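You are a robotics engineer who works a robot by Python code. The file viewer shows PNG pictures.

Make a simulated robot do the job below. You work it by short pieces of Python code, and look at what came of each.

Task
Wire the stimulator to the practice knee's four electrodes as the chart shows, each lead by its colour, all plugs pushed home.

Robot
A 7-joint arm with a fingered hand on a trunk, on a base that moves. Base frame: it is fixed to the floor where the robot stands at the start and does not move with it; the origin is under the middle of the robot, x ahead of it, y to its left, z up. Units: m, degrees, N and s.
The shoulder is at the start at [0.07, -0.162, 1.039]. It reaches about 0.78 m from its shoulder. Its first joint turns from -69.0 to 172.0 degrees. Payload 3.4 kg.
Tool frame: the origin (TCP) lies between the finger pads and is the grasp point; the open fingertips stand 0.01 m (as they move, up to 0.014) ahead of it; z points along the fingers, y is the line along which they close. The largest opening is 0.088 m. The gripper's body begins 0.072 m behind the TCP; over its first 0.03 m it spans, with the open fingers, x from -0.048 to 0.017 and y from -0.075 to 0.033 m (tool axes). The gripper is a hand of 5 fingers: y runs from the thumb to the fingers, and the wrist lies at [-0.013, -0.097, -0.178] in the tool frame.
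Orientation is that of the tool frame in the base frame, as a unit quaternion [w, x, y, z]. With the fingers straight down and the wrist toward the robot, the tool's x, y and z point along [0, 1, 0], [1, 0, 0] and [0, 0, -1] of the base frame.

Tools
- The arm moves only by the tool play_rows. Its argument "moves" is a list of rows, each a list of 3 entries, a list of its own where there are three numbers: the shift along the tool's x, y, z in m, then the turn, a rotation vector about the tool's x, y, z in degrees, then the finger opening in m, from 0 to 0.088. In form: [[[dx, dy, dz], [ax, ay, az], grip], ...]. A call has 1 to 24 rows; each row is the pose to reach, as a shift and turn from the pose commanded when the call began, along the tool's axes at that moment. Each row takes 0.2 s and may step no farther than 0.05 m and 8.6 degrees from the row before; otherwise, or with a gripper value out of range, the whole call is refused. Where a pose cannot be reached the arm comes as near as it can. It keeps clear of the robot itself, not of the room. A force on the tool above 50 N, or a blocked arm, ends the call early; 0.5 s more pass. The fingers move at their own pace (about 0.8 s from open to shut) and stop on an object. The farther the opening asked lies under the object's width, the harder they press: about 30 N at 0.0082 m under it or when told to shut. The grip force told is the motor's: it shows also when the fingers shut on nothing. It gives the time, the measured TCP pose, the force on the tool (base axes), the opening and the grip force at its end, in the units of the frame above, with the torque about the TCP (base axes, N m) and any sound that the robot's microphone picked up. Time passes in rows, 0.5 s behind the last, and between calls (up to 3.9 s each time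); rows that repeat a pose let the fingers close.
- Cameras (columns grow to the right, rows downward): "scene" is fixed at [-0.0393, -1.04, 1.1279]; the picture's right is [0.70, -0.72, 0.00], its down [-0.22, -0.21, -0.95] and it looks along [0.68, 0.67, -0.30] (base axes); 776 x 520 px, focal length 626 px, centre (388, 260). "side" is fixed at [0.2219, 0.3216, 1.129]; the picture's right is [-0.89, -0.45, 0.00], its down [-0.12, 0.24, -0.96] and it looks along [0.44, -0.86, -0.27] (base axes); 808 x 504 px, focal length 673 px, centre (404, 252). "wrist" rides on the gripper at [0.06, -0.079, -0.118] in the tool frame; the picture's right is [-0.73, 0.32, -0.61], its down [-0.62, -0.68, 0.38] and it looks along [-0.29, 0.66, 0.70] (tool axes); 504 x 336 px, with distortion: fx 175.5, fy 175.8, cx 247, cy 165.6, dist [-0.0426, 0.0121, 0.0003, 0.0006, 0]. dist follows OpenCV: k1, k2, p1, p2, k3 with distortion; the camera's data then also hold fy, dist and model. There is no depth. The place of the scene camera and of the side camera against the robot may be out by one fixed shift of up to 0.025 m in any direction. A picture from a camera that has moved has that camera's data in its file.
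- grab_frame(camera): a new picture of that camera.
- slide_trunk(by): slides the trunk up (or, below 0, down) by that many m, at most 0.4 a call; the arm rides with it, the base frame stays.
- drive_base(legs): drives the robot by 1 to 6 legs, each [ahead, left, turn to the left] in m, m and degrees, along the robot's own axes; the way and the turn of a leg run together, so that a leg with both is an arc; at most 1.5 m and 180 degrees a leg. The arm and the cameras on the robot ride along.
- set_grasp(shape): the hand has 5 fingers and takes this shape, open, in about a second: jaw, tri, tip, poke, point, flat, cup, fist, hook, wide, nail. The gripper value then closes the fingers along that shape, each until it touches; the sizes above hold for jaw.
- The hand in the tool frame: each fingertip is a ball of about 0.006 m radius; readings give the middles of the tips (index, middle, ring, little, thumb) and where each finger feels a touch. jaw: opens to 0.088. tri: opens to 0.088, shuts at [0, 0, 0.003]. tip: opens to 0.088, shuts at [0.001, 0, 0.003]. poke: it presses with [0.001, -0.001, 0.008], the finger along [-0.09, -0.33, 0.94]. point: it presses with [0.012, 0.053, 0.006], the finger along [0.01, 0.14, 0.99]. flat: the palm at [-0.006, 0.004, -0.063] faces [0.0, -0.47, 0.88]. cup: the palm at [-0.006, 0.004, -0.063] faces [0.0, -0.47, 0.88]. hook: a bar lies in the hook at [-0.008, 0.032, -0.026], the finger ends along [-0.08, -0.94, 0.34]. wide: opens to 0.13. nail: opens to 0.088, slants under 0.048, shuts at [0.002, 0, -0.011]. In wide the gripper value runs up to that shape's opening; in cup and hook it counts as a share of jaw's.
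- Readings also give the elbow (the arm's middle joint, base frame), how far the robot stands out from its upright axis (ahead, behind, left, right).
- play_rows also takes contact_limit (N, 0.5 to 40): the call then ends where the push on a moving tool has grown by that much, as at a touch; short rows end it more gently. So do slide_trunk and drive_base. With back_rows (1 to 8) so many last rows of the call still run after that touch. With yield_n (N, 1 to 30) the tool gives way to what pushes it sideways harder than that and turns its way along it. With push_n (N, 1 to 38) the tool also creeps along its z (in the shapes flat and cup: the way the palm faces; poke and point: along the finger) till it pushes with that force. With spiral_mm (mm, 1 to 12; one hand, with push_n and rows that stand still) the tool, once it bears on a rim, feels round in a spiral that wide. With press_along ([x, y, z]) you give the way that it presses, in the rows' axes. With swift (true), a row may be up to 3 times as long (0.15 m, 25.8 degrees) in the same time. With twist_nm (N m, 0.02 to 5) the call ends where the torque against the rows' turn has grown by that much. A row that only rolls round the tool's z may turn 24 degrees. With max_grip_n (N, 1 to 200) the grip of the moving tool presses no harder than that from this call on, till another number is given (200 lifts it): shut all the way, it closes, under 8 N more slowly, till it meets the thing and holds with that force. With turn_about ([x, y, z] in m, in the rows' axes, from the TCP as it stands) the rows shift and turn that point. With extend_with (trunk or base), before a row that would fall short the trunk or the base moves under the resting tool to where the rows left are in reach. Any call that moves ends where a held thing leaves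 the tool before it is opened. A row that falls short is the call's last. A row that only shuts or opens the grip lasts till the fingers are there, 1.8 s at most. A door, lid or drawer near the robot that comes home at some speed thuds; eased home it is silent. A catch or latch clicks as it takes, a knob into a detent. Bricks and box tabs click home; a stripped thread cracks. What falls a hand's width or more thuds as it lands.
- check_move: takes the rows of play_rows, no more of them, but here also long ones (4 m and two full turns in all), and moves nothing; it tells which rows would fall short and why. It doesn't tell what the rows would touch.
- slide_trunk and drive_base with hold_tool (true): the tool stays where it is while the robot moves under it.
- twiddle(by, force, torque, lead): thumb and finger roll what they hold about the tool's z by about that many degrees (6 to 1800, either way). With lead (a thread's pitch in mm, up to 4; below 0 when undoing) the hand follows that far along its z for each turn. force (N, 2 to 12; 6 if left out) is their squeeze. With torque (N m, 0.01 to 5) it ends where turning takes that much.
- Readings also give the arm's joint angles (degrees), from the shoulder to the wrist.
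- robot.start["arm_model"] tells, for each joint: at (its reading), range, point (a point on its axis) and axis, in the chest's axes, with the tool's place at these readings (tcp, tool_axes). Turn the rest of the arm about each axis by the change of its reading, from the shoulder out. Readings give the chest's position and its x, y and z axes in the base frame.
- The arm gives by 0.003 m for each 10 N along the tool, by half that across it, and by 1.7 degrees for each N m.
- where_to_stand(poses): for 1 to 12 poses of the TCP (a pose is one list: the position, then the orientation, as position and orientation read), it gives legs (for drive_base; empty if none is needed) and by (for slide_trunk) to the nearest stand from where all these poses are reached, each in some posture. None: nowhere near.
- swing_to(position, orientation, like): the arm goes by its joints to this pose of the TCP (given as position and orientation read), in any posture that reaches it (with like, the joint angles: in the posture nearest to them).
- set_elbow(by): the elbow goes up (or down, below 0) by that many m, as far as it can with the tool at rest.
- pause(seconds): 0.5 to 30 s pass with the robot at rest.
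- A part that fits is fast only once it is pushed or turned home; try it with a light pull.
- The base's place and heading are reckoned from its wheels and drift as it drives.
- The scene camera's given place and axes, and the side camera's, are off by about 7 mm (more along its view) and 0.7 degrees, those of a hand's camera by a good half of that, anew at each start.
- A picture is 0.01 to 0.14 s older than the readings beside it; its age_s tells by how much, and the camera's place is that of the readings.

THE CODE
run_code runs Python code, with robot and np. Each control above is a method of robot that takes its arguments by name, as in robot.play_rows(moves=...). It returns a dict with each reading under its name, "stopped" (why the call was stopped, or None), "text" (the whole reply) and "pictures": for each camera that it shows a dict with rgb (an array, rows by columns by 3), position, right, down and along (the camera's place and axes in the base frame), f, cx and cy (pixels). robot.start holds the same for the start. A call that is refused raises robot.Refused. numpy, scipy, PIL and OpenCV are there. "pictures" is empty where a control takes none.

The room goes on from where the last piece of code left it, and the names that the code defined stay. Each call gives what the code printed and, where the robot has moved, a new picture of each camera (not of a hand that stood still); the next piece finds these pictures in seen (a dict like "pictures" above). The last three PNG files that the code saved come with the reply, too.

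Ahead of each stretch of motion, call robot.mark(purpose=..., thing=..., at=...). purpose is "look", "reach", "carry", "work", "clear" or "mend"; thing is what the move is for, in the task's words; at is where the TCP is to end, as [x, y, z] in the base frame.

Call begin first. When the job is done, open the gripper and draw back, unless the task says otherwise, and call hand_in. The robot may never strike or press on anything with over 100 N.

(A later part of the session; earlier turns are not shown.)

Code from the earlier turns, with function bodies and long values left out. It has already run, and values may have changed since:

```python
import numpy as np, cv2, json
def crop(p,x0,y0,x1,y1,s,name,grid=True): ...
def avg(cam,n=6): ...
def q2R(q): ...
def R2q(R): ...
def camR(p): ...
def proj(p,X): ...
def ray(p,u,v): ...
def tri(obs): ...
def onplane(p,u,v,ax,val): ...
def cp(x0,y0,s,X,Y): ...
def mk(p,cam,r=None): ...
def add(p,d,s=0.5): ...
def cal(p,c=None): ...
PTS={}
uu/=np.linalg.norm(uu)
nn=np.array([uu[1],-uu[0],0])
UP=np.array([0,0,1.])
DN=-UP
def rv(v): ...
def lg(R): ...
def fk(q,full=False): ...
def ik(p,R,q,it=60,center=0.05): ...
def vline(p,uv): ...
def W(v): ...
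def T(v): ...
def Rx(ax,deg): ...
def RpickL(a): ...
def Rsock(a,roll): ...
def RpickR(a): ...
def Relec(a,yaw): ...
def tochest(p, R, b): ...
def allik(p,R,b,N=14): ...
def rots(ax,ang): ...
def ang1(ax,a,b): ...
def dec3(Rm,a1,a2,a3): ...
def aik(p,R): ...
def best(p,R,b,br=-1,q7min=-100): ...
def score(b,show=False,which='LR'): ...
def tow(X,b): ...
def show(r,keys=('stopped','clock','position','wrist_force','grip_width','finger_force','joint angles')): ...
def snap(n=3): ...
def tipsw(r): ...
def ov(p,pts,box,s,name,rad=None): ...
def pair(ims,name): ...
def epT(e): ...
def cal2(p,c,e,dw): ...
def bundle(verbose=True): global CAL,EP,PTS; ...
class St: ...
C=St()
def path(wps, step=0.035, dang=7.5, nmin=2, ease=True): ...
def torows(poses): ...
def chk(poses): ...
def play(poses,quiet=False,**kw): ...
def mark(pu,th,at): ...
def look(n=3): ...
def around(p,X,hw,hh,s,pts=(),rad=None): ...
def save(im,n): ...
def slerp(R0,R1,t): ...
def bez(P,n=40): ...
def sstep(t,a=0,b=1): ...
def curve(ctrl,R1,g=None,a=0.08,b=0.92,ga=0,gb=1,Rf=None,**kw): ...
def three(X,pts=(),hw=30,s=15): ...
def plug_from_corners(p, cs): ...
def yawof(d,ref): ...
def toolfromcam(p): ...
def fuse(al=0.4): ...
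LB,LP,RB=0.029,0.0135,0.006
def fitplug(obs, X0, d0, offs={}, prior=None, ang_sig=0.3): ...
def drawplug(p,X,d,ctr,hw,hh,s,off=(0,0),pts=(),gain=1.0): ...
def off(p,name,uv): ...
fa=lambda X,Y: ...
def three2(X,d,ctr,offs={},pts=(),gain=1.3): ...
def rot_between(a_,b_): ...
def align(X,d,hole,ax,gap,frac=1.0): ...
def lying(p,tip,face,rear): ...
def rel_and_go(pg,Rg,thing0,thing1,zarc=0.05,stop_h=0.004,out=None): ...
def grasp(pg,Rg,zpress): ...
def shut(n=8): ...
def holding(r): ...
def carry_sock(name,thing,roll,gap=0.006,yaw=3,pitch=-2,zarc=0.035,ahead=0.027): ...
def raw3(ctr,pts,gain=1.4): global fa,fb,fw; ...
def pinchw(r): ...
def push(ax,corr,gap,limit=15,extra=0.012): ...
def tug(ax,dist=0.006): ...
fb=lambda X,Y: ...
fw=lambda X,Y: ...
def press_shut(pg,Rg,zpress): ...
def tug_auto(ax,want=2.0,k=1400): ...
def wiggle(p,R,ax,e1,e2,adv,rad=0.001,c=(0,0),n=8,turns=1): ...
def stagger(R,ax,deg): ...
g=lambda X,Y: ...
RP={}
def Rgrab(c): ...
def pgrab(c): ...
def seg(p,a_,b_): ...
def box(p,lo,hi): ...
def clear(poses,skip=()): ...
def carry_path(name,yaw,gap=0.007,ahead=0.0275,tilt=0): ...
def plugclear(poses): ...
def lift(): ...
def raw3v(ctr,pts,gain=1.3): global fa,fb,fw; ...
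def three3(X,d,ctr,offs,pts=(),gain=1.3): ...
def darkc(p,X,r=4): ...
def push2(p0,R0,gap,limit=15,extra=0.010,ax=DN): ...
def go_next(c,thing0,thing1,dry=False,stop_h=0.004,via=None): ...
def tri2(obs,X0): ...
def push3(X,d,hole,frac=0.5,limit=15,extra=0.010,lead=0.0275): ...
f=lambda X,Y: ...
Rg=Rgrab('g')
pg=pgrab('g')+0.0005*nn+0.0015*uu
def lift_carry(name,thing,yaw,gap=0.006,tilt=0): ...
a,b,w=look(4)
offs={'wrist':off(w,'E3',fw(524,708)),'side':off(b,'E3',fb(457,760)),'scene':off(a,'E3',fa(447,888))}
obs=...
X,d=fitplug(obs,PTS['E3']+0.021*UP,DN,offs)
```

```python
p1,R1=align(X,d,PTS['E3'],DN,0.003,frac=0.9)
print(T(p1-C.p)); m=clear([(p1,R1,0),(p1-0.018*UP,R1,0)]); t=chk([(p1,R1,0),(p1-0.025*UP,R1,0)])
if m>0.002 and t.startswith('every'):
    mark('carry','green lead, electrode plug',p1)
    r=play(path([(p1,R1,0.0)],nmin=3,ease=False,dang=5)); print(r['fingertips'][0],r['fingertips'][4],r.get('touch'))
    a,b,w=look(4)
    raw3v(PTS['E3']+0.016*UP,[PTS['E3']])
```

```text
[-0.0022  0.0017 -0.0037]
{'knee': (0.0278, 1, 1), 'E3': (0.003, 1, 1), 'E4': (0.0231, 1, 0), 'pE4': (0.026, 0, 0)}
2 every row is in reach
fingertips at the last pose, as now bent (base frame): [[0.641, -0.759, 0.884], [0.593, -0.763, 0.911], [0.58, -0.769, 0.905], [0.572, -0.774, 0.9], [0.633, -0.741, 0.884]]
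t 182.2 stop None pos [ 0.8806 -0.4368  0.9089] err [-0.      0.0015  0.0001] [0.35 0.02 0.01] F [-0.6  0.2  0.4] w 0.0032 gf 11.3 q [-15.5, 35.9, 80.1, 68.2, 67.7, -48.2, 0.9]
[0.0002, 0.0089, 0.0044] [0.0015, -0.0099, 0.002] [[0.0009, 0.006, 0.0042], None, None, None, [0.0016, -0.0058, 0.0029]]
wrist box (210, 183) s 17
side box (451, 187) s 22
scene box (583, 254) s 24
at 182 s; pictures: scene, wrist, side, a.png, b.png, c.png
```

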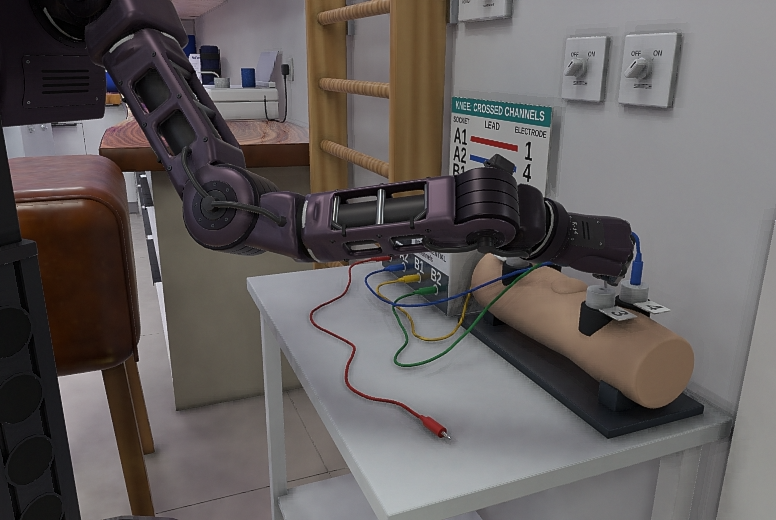

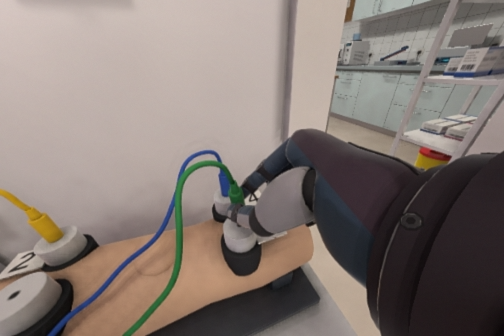

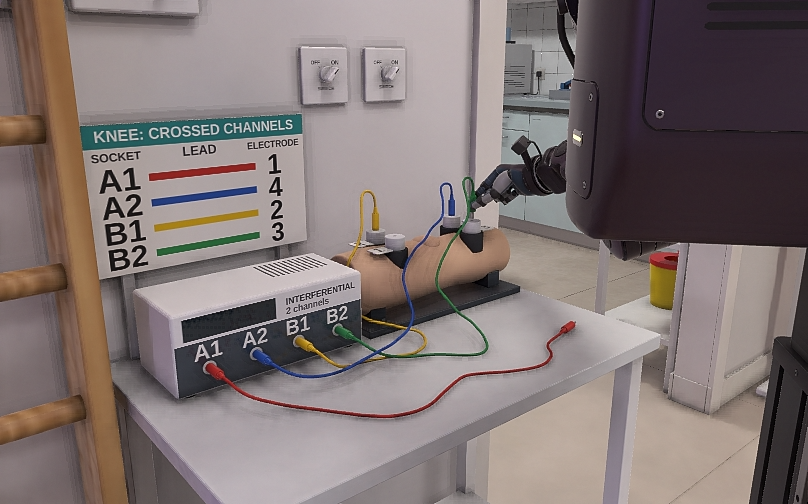

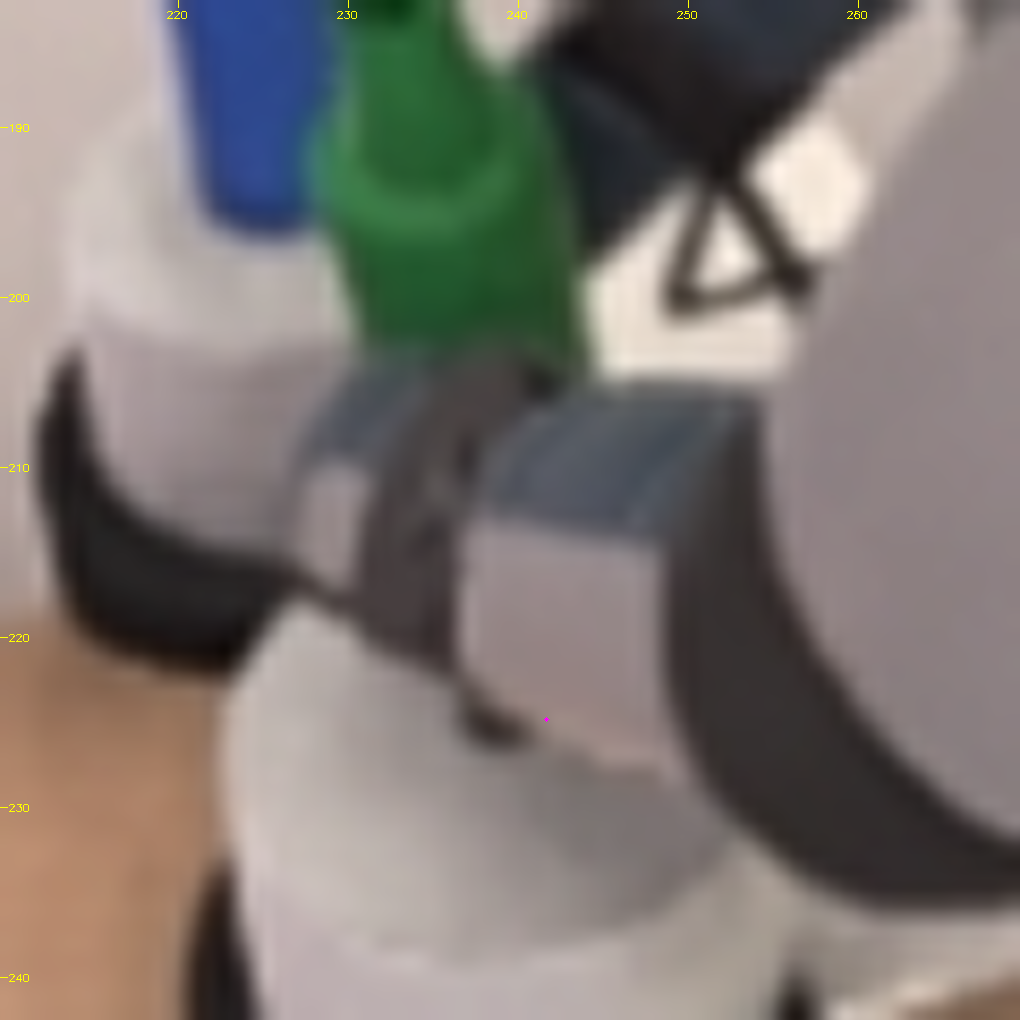

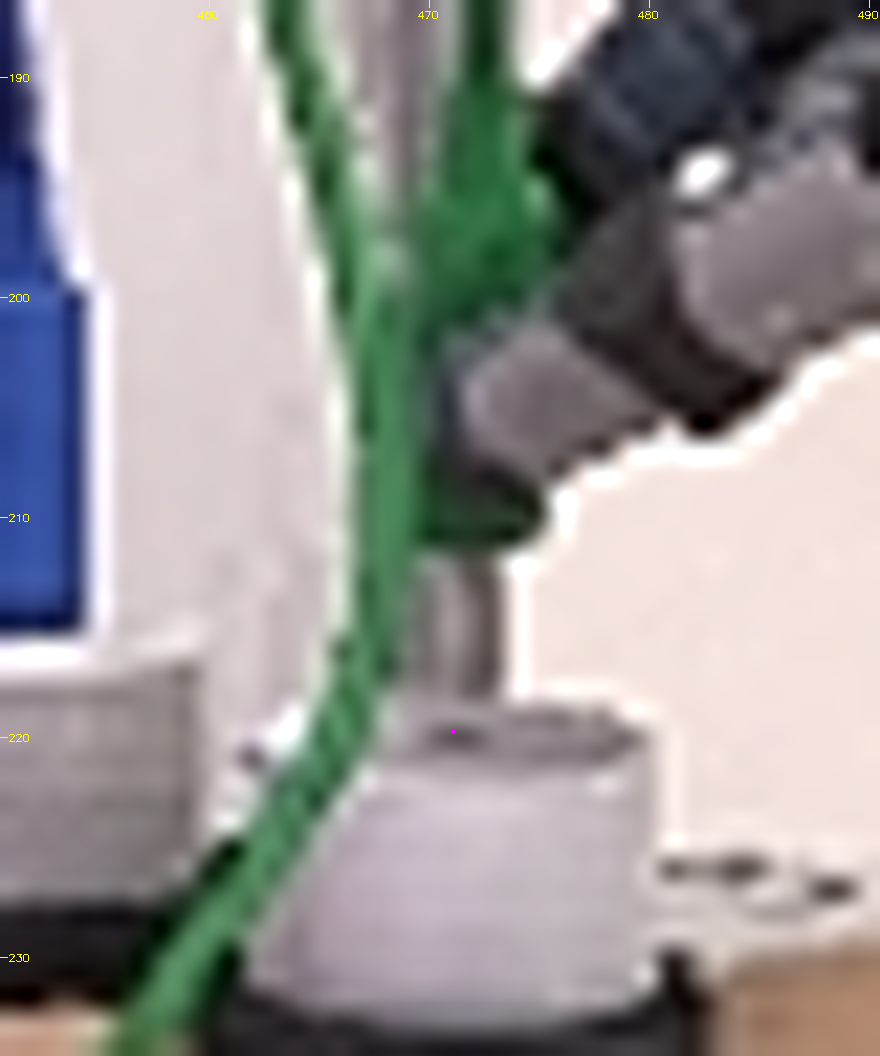

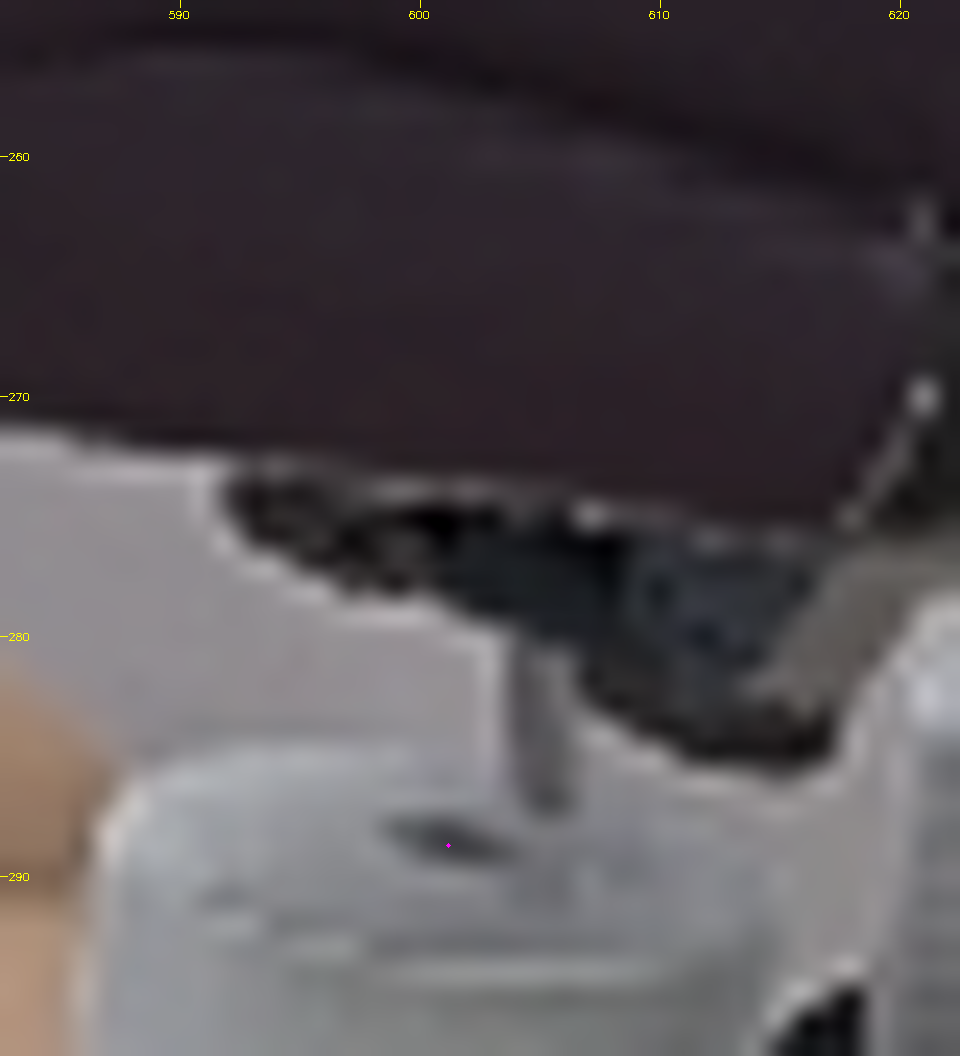

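```python
offs['wrist']=off(w,'E3',fw(502,718)); print(offs,off(w,'E1',darkc(w,PTS['E1'])))
obs=[(b,0,fb(477,530),0.5),(b,'line',fb(487,130),0.4),(b,-LB,fb(488,228),0.8),(b,'edge',fb(546,510),0.4),
     (a,LP,fa(546,818),0.4),(a,'line',fa(536,660),0.3),
     (w,-LB,fw(424,148),0.7),(w,'edge',fw(327,235),0.6),(w,'edge',fw(358,340),0.6),(w,'edge',fw(572,200),0.6),(w,'edge',fw(598,365),0.6)]
X,d=fitplug(obs,PTS['E3']+0.016*UP,DN,offs)
print('tip-hole',T(X+LP*d-PTS['E3']),'d',T(d),np.degrees(np.arccos(-d[2])),'pinch-face',T(pinchw(C.r)-X))
print('tool frame', C.R.T@(X-C.p), C.R.T@d)
three3(X,d,PTS['E3']+0.022*UP,offs)
```

```text
{'wrist': array([-2.6098, -0.0599]), 'side': array([0.1609, 0.3127]), 'scene': array([-0.0594, -0.1933])} [-5.5203  0.3111]
res [-0.4  1.   0.  -0.2 -1.8 -0.6  0.2 -0.1  0.   0.6  0.  -0.2 -0.3  0.4 -0.1] sig [0.0005 0.0003 0.0004 0.0193 0.0199]
tip-hole [ 0.0026 -0.0037  0.0021] d [ 0.125  -0.1218 -0.9846] 10.054064263093878 pinch-face [-0.0017  0.0045  0.014 ]
tool frame [-0.0101 -0.      0.0123] [-0.7425 -0.0605  0.6671]
wrist box (208, 172) s 14
side box (451, 181) s 20
scene box (583, 247) s 20
at 182 s; pictures: a.png, b.png, c.png
```

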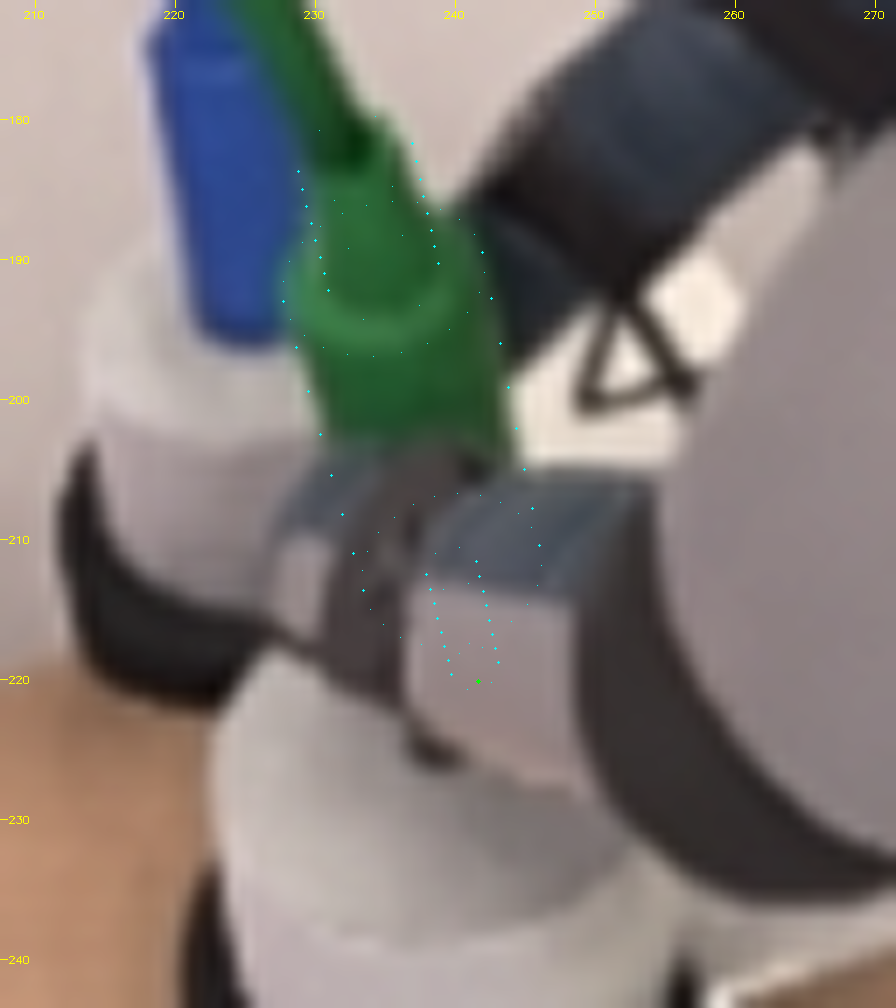

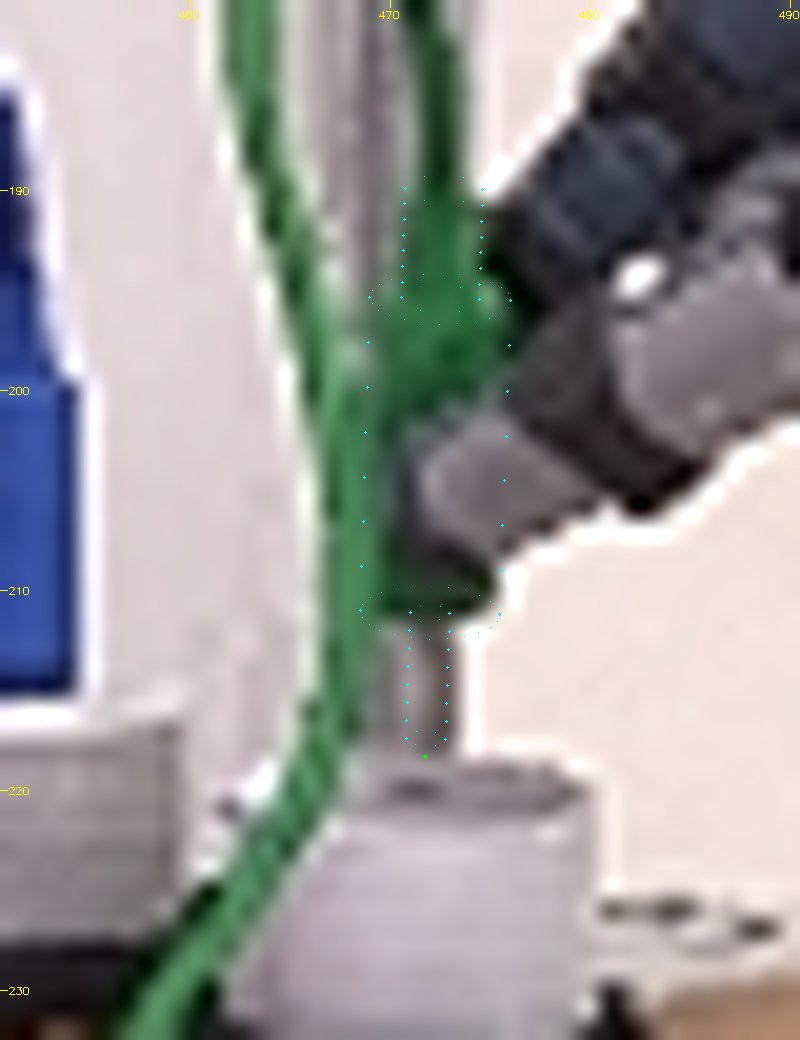

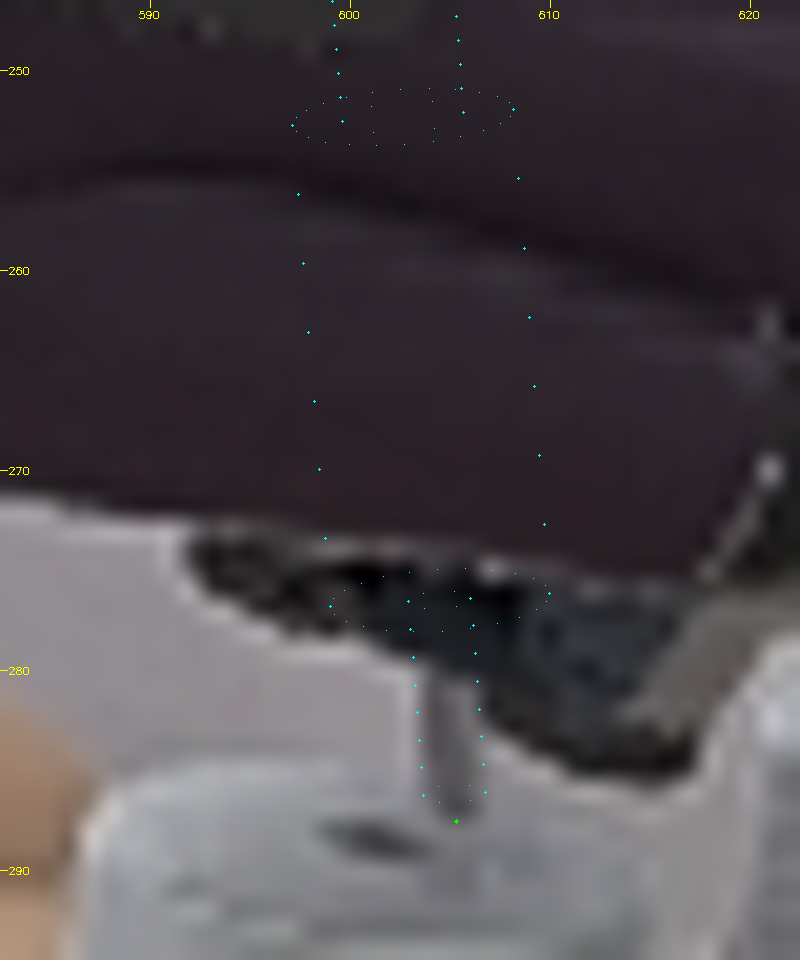

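```python
p1,R1=align(X,d,PTS['E3'],DN,0.002,frac=0.85); print(T(p1-C.p))
mark('carry','green lead, electrode plug',p1)
r=play(path([(p1,R1,0.0)],nmin=3,ease=False,dang=4)); print(r['fingertips'][0],r['fingertips'][4],r.get('touch'))
a,b,w=look(4)
raw3v(PTS['E3']+0.016*UP,[PTS['E3']])
```

```text
[0.0005 0.0007 0.0005]
t 183.3 stop None pos [ 0.8809 -0.4368  0.9089] err [-0.0002  0.0008 -0.0004] [ 0.14  0.29 -0.16] F [-0.7 -0.6 -0.5] w 0.0036 gf 11.2 q [-17.0, 39.6, 79.2, 65.4, 65.3, -53.6, 9.8]
[-0.001, 0.0091, 0.0035] [0.0002, -0.0112, 0.0019] [[-0.0003, 0.0048, 0.0034], None, None, None, [0.0, -0.0062, 0.0036]]
wrist box (212, 180) s 17
side box (451, 187) s 22
scene box (583, 254) s 24
at 184 s; pictures: scene, wrist, side, a.png, b.png, c.png
```

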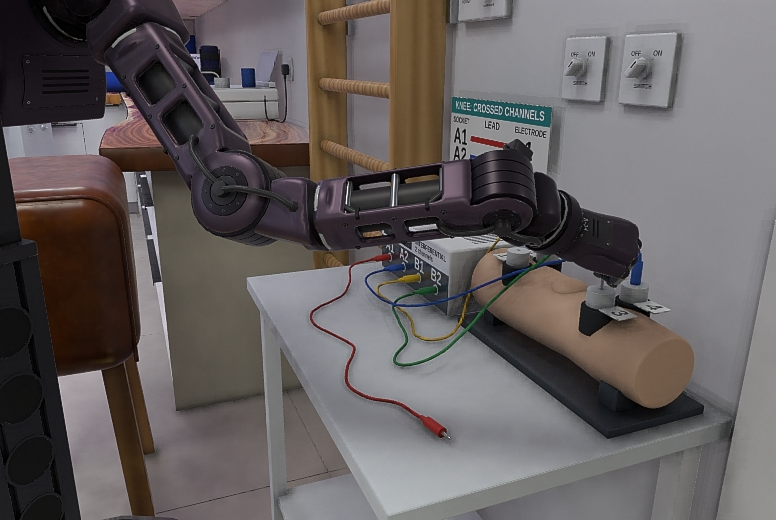

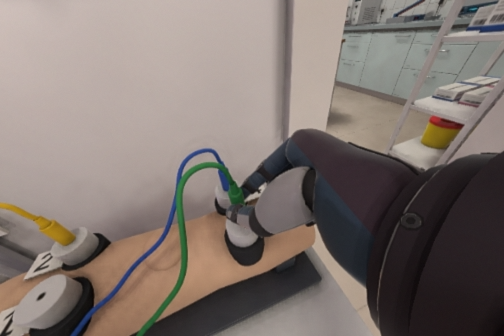

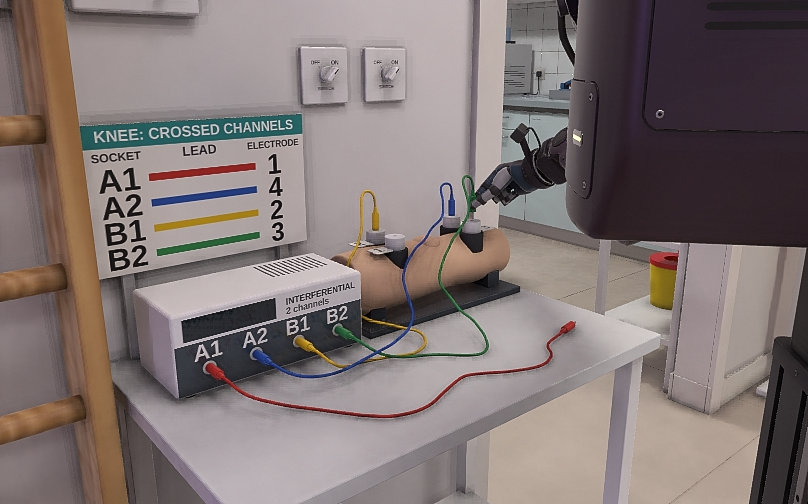

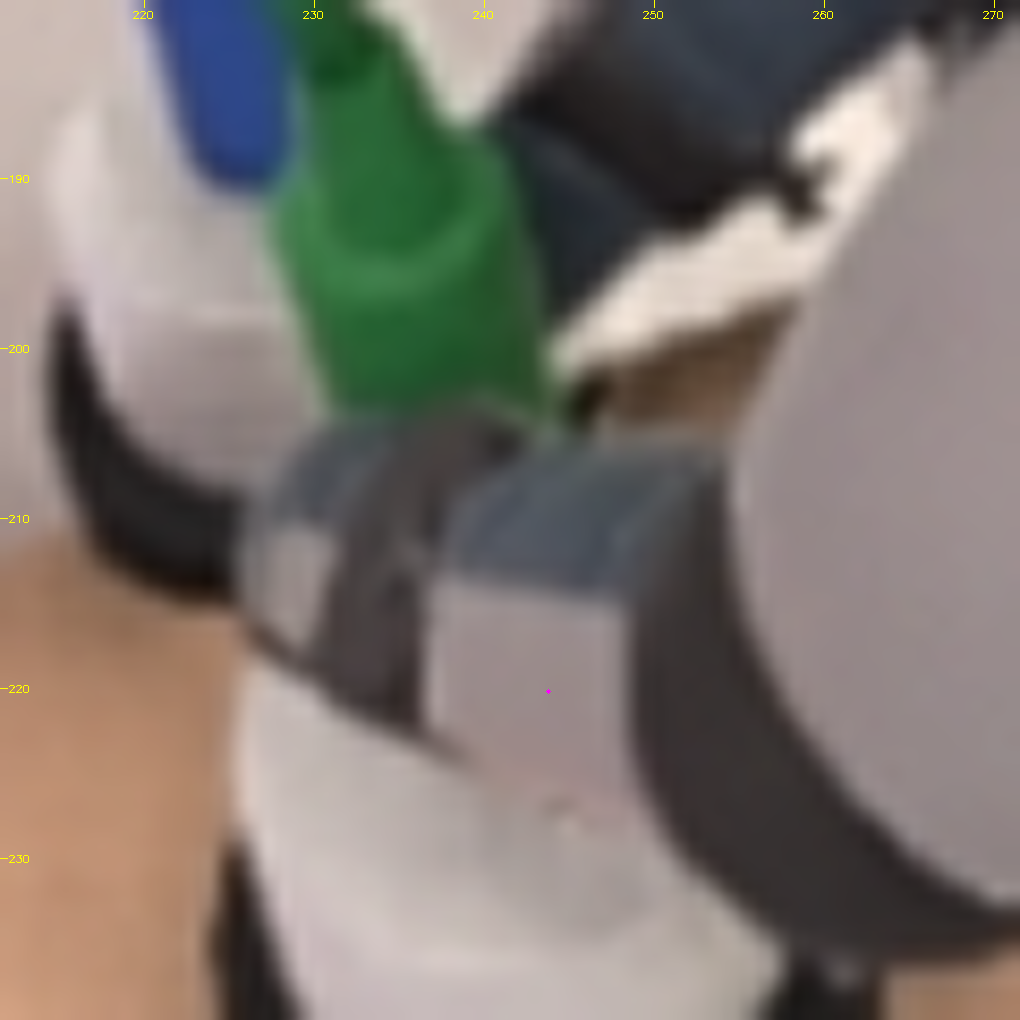

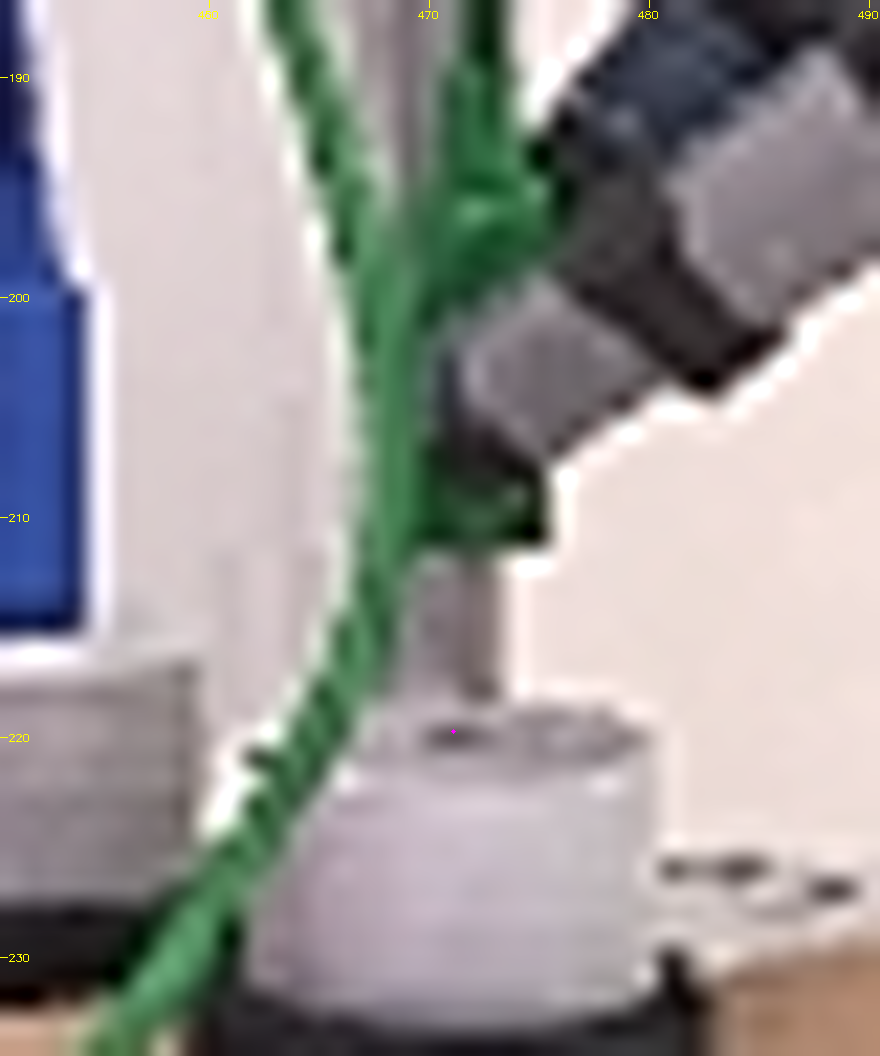

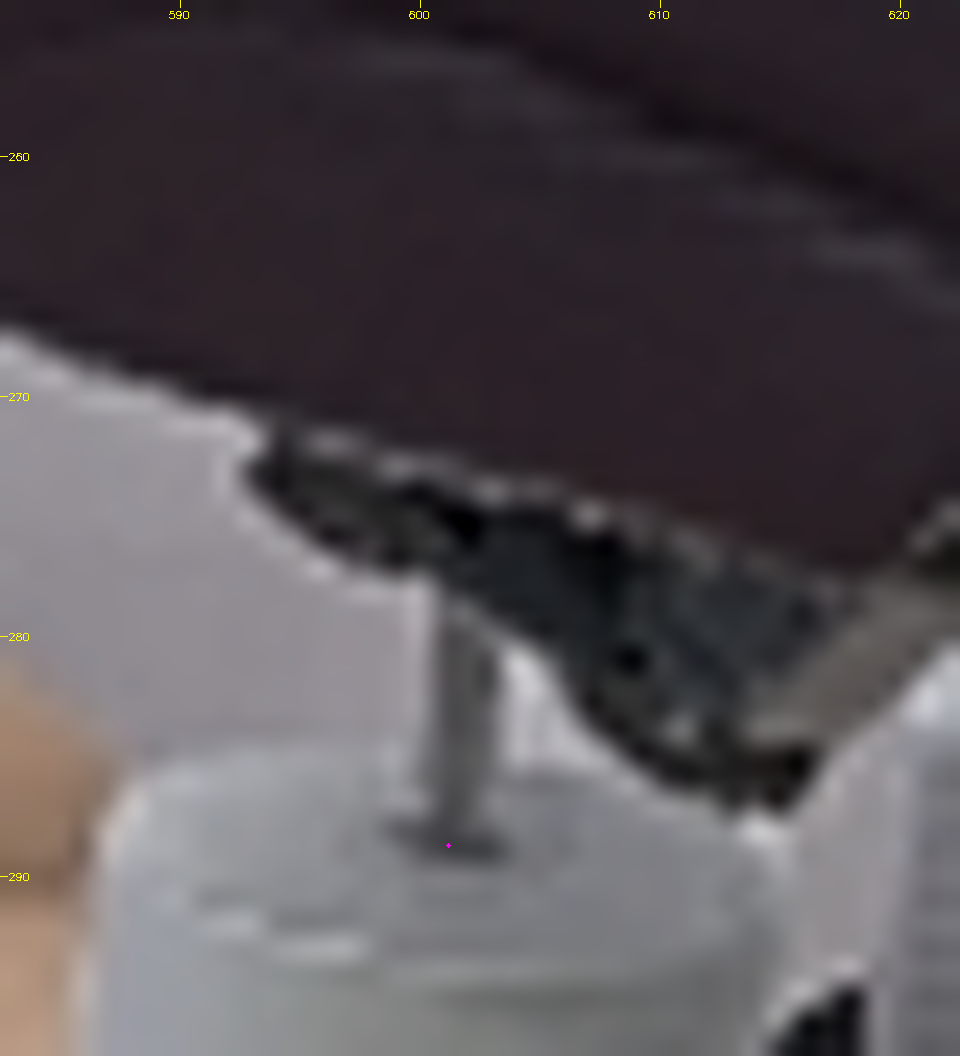

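```python
offs['wrist']=np.array([-2.6,0.5]); print(off(w,'E1',darkc(w,PTS['E1'])))
obs=[(b,0,fb(481,538),0.4),(b,'line',fb(486,110),0.4),(b,-LB,fb(488,205),0.8),(b,'edge',fb(552,510),0.4),(b,LP,fb(478,706),0.6),
     (a,LP,fa(455,826),0.5),(a,'line',fa(467,660),0.3),
     (w,-LB,fw(385,203),1.0),(w,'edge',fw(285,285),1.0),(w,'edge',fw(328,405),1.0),(w,'edge',fw(530,240),1.0),(w,'edge',fw(560,405),1.0)]
X,d=fitplug(obs,PTS['E3']+0.016*UP,DN,offs)
print('tip-hole',T(X+LP*d-PTS['E3']),'d',T(d),np.degrees(np.arccos(-d[2])),'pinch-face',T(pinchw(C.r)-X))
print('tool frame', C.R.T@(X-C.p), C.R.T@d)
three3(X,d,PTS['E3']+0.022*UP,offs)
```

```text
[-3.8827  0.8912]
res [-0.2  1.1  0.2 -0.3 -0.9 -0.6  0.   0.5  0.3 -1.   0.1  0.3  0.1 -0.1 -0.2  0.1 -0.5] sig [0.0004 0.0003 0.0004 0.0219 0.0184]
tip-hole [-0.0008 -0.0015  0.0019] d [ 0.0314 -0.0609 -0.9976] 3.929556006476995 pinch-face [-0.0006  0.003   0.0129]
tool frame [-0.011  -0.0002  0.0114] [-0.7599 -0.0236  0.6496]
wrist box (209, 170) s 14
side box (451, 181) s 20
scene box (583, 247) s 20
at 184 s; pictures: a.png, b.png, c.png
```

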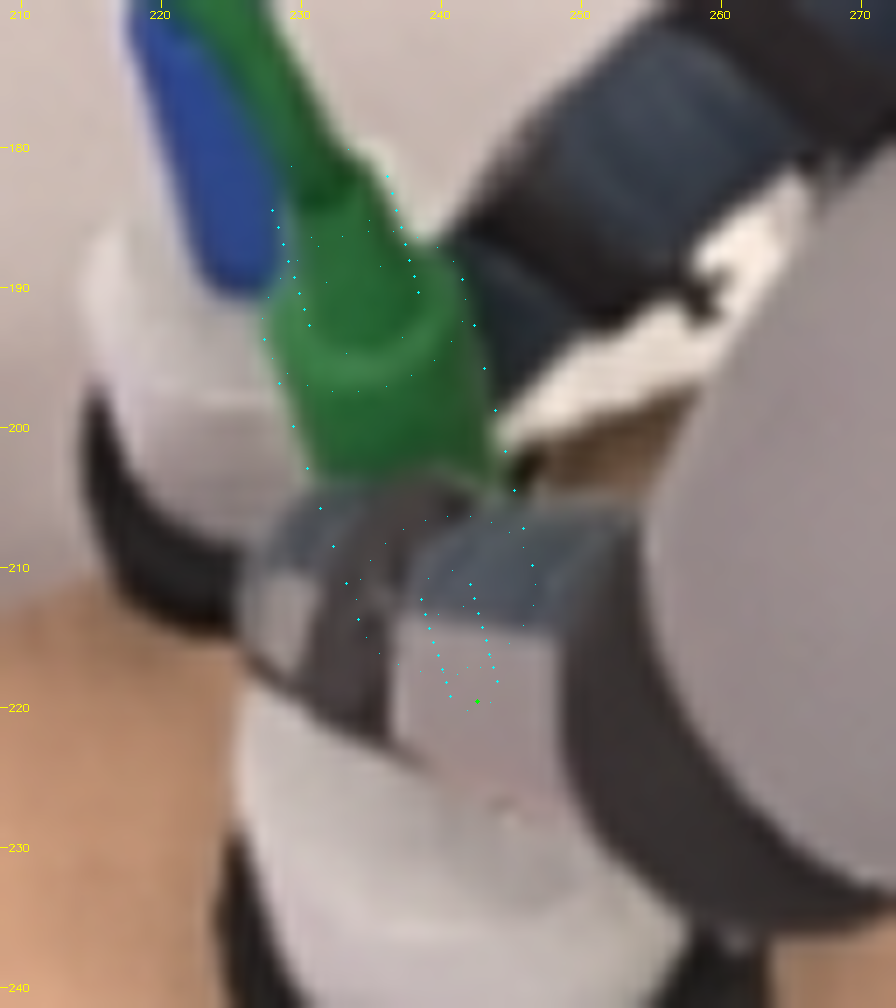

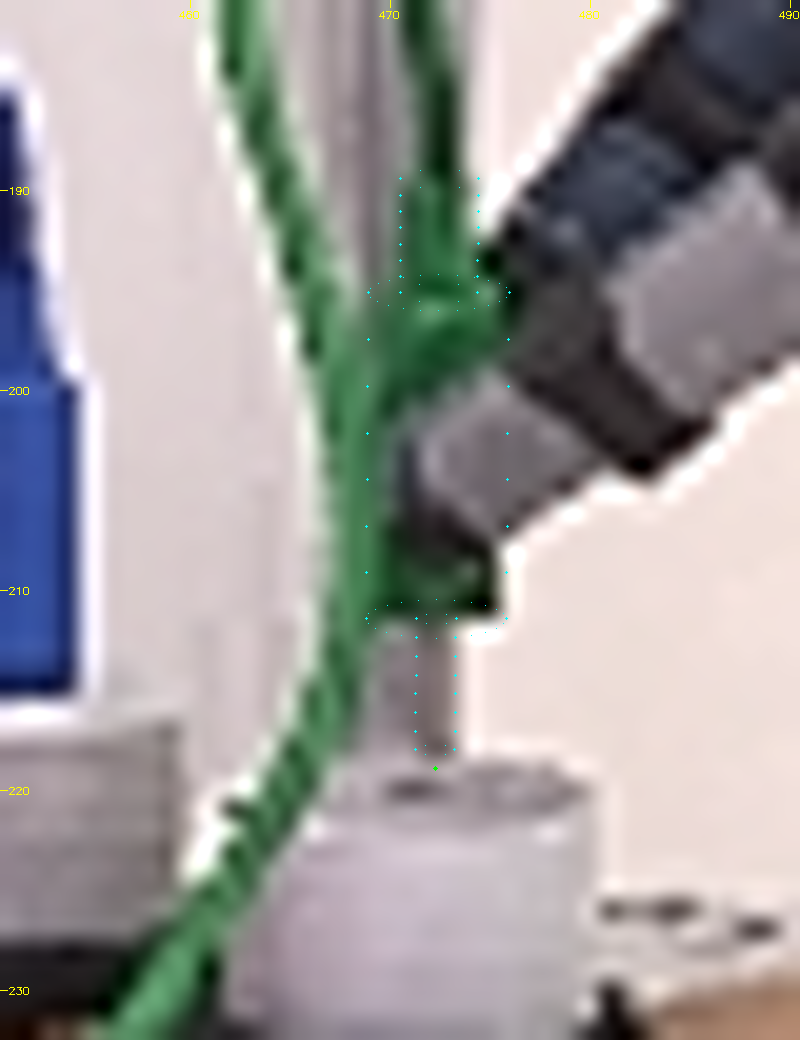

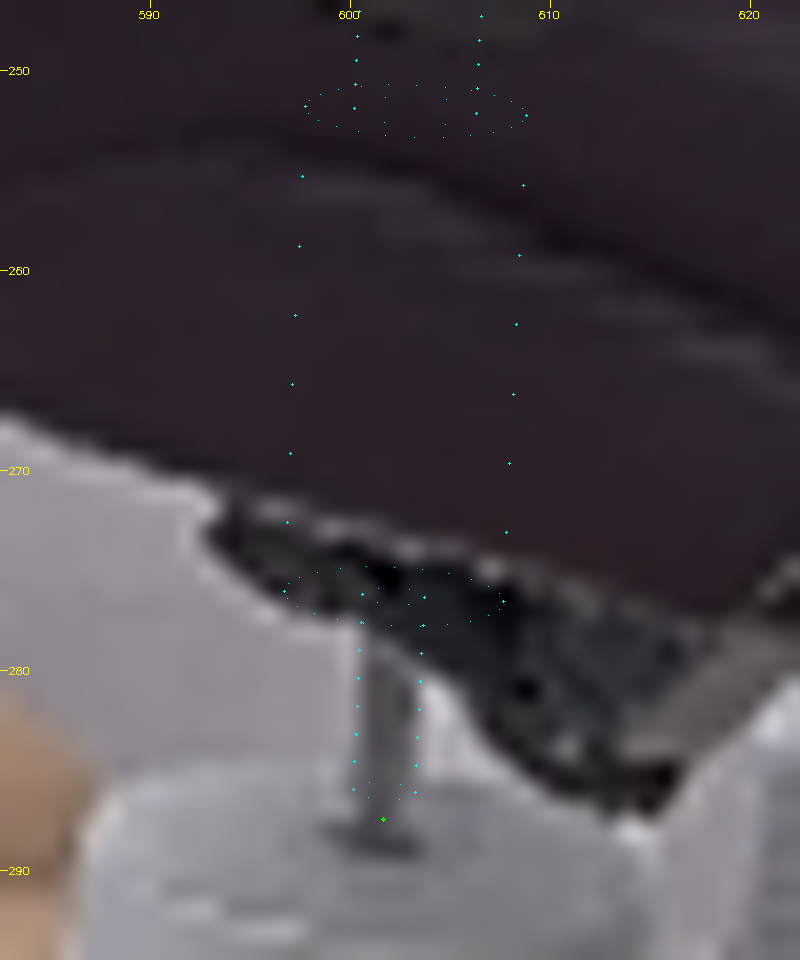

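```python
mark('work','green lead, electrode plug',C.p+0.0155*DN)
r=push3(X,d,PTS['E3'],frac=0.4)
a,b,w=look(4)
raw3v(PTS['E3']+0.014*UP,[PTS['E3']])
```

```text
t 186.4 stop None pos [ 0.8821 -0.4377  0.8918] err [-0.0007  0.0002  0.0074] [ 0.34 -0.49  0.19] F [-2.4  0.3 12.8] w 0.0027 gf 23.7 q [-15.0, 40.4, 78.9, 59.2, 68.0, -52.4, 4.9]
heard snap travel 0.01751657037596821 expected 0.01543764760014703 [0.0009, 0.0073, 0.0038] [0.0014, -0.0097, 0.0023] [[0.0004, 0.0049, 0.0034], None, None, None, [0.0021, -0.0064, 0.0029]]
wrist box (209, 171) s 17
side box (451, 188) s 22
scene box (583, 255) s 24
at 186 s; pictures: scene, wrist, side, a.png, b.png, c.png
```

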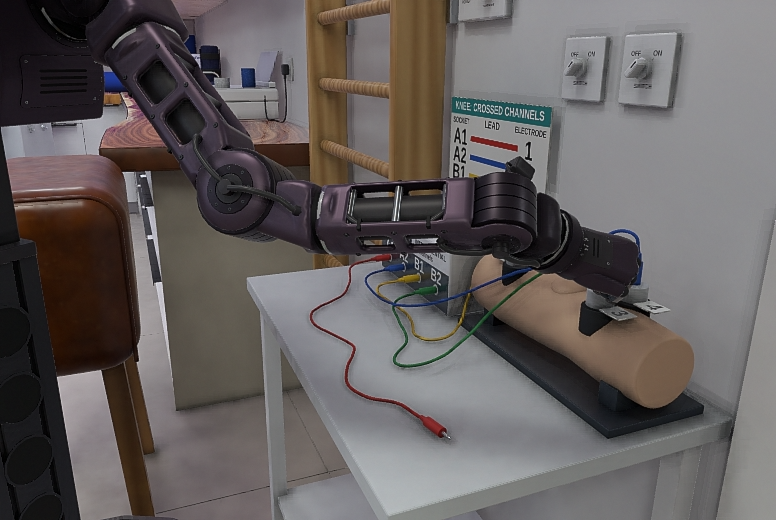

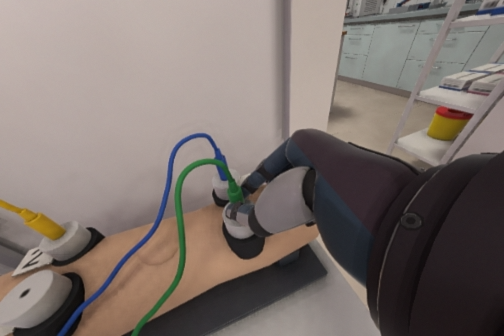

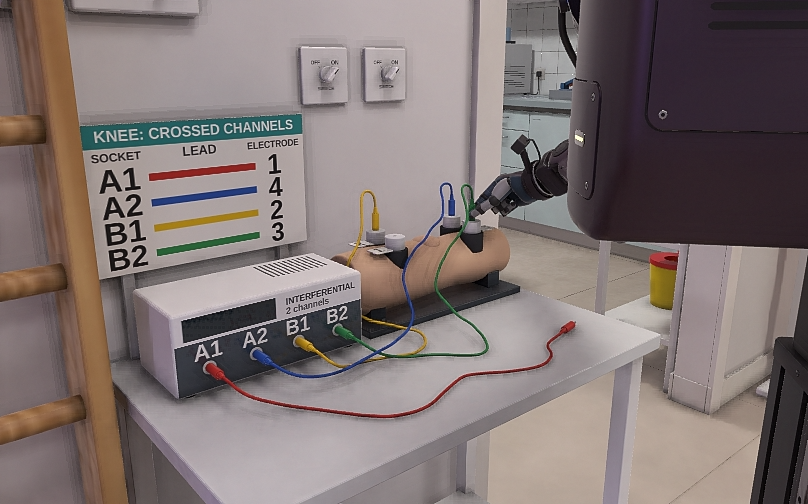

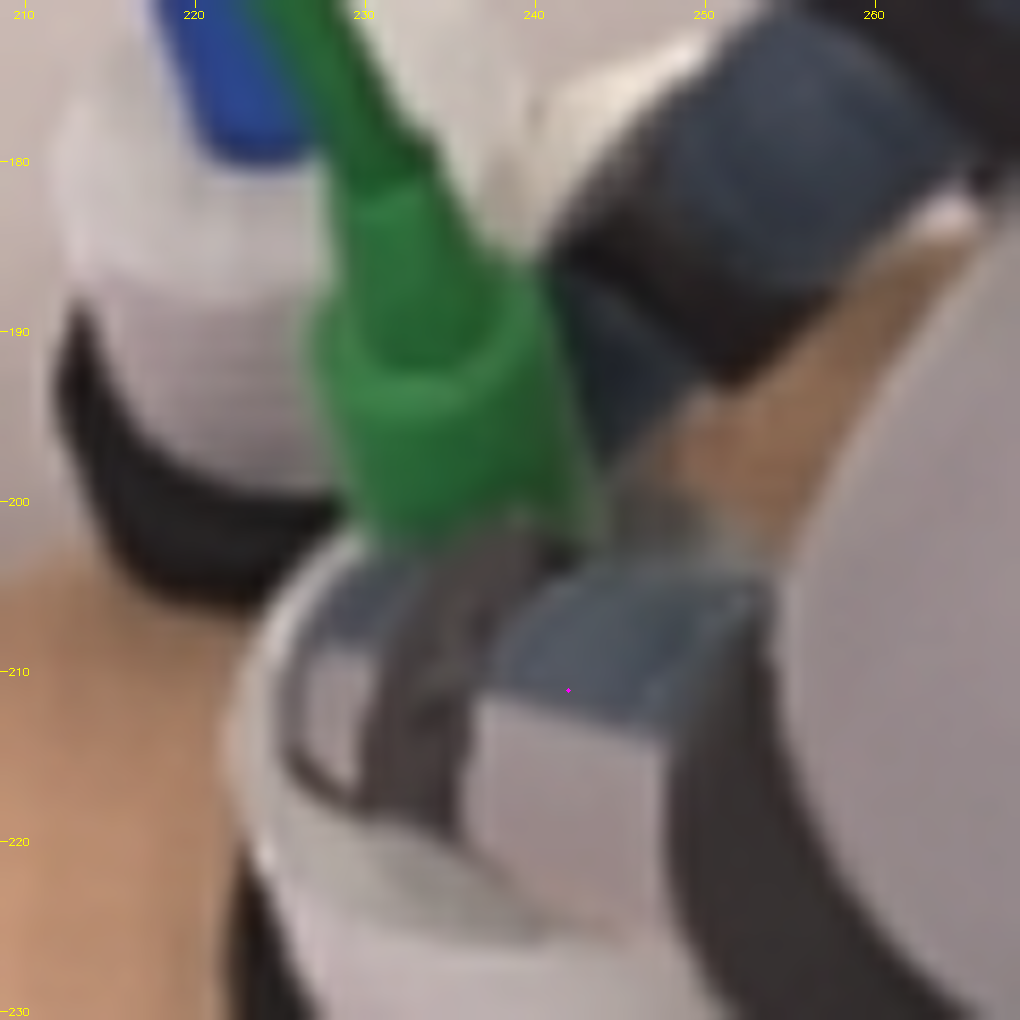

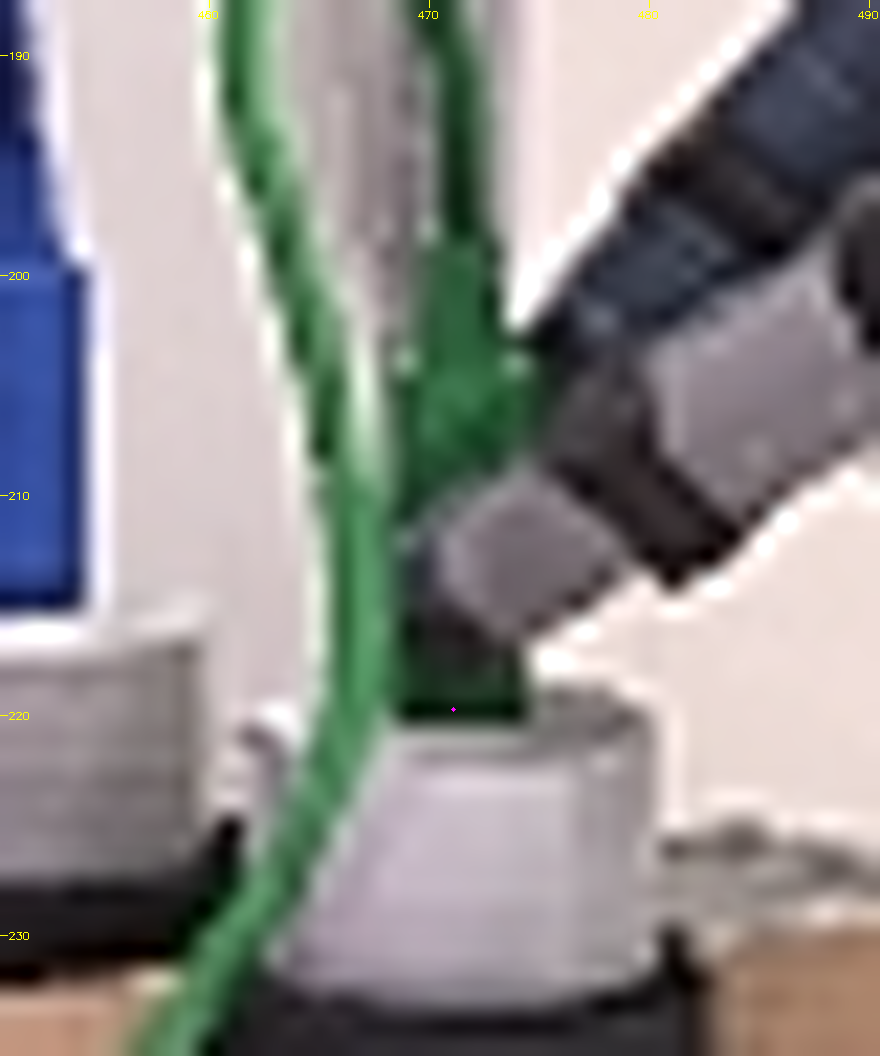

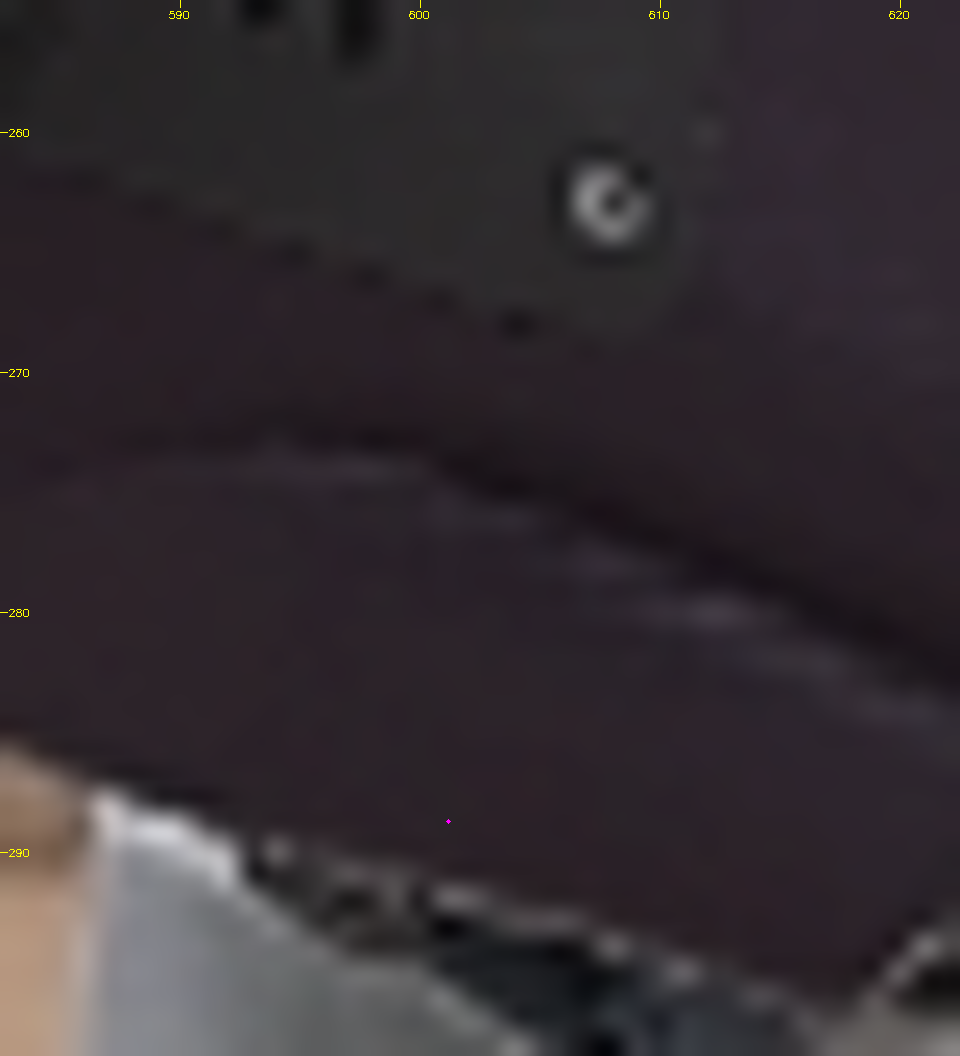

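```python
mark('work','green lead, electrode plug',C.p+0.011*UP)
r=tug(DN,0.0110)
a,b,w=look(3)
save(drawplug(b,None,None,PTS['E3']+0.014*UP,20,24,22,pts=[PTS['E3']],gain=1.3),'b.png')
crop(a,400,400,470,450,14,'c.png'); crop(b,330,165,520,375,5,'a.png');
```

```text
t 187.3 stop None pos [ 0.8825 -0.438   0.8945] err [-0.0003 -0.0001 -0.0009] [ 0.34  0.19 -0.17] F [-1.1  0.8 -3.8] w 0.002 gf 23.6 q [-15.7, 39.9, 78.8, 61.5, 66.8, -53.1, 7.4]
pull 3.8 moved -0.010121077224178765 None
side box (451, 188) s 22
at 187 s; pictures: scene, wrist, side, b.png, c.png, a.png
```

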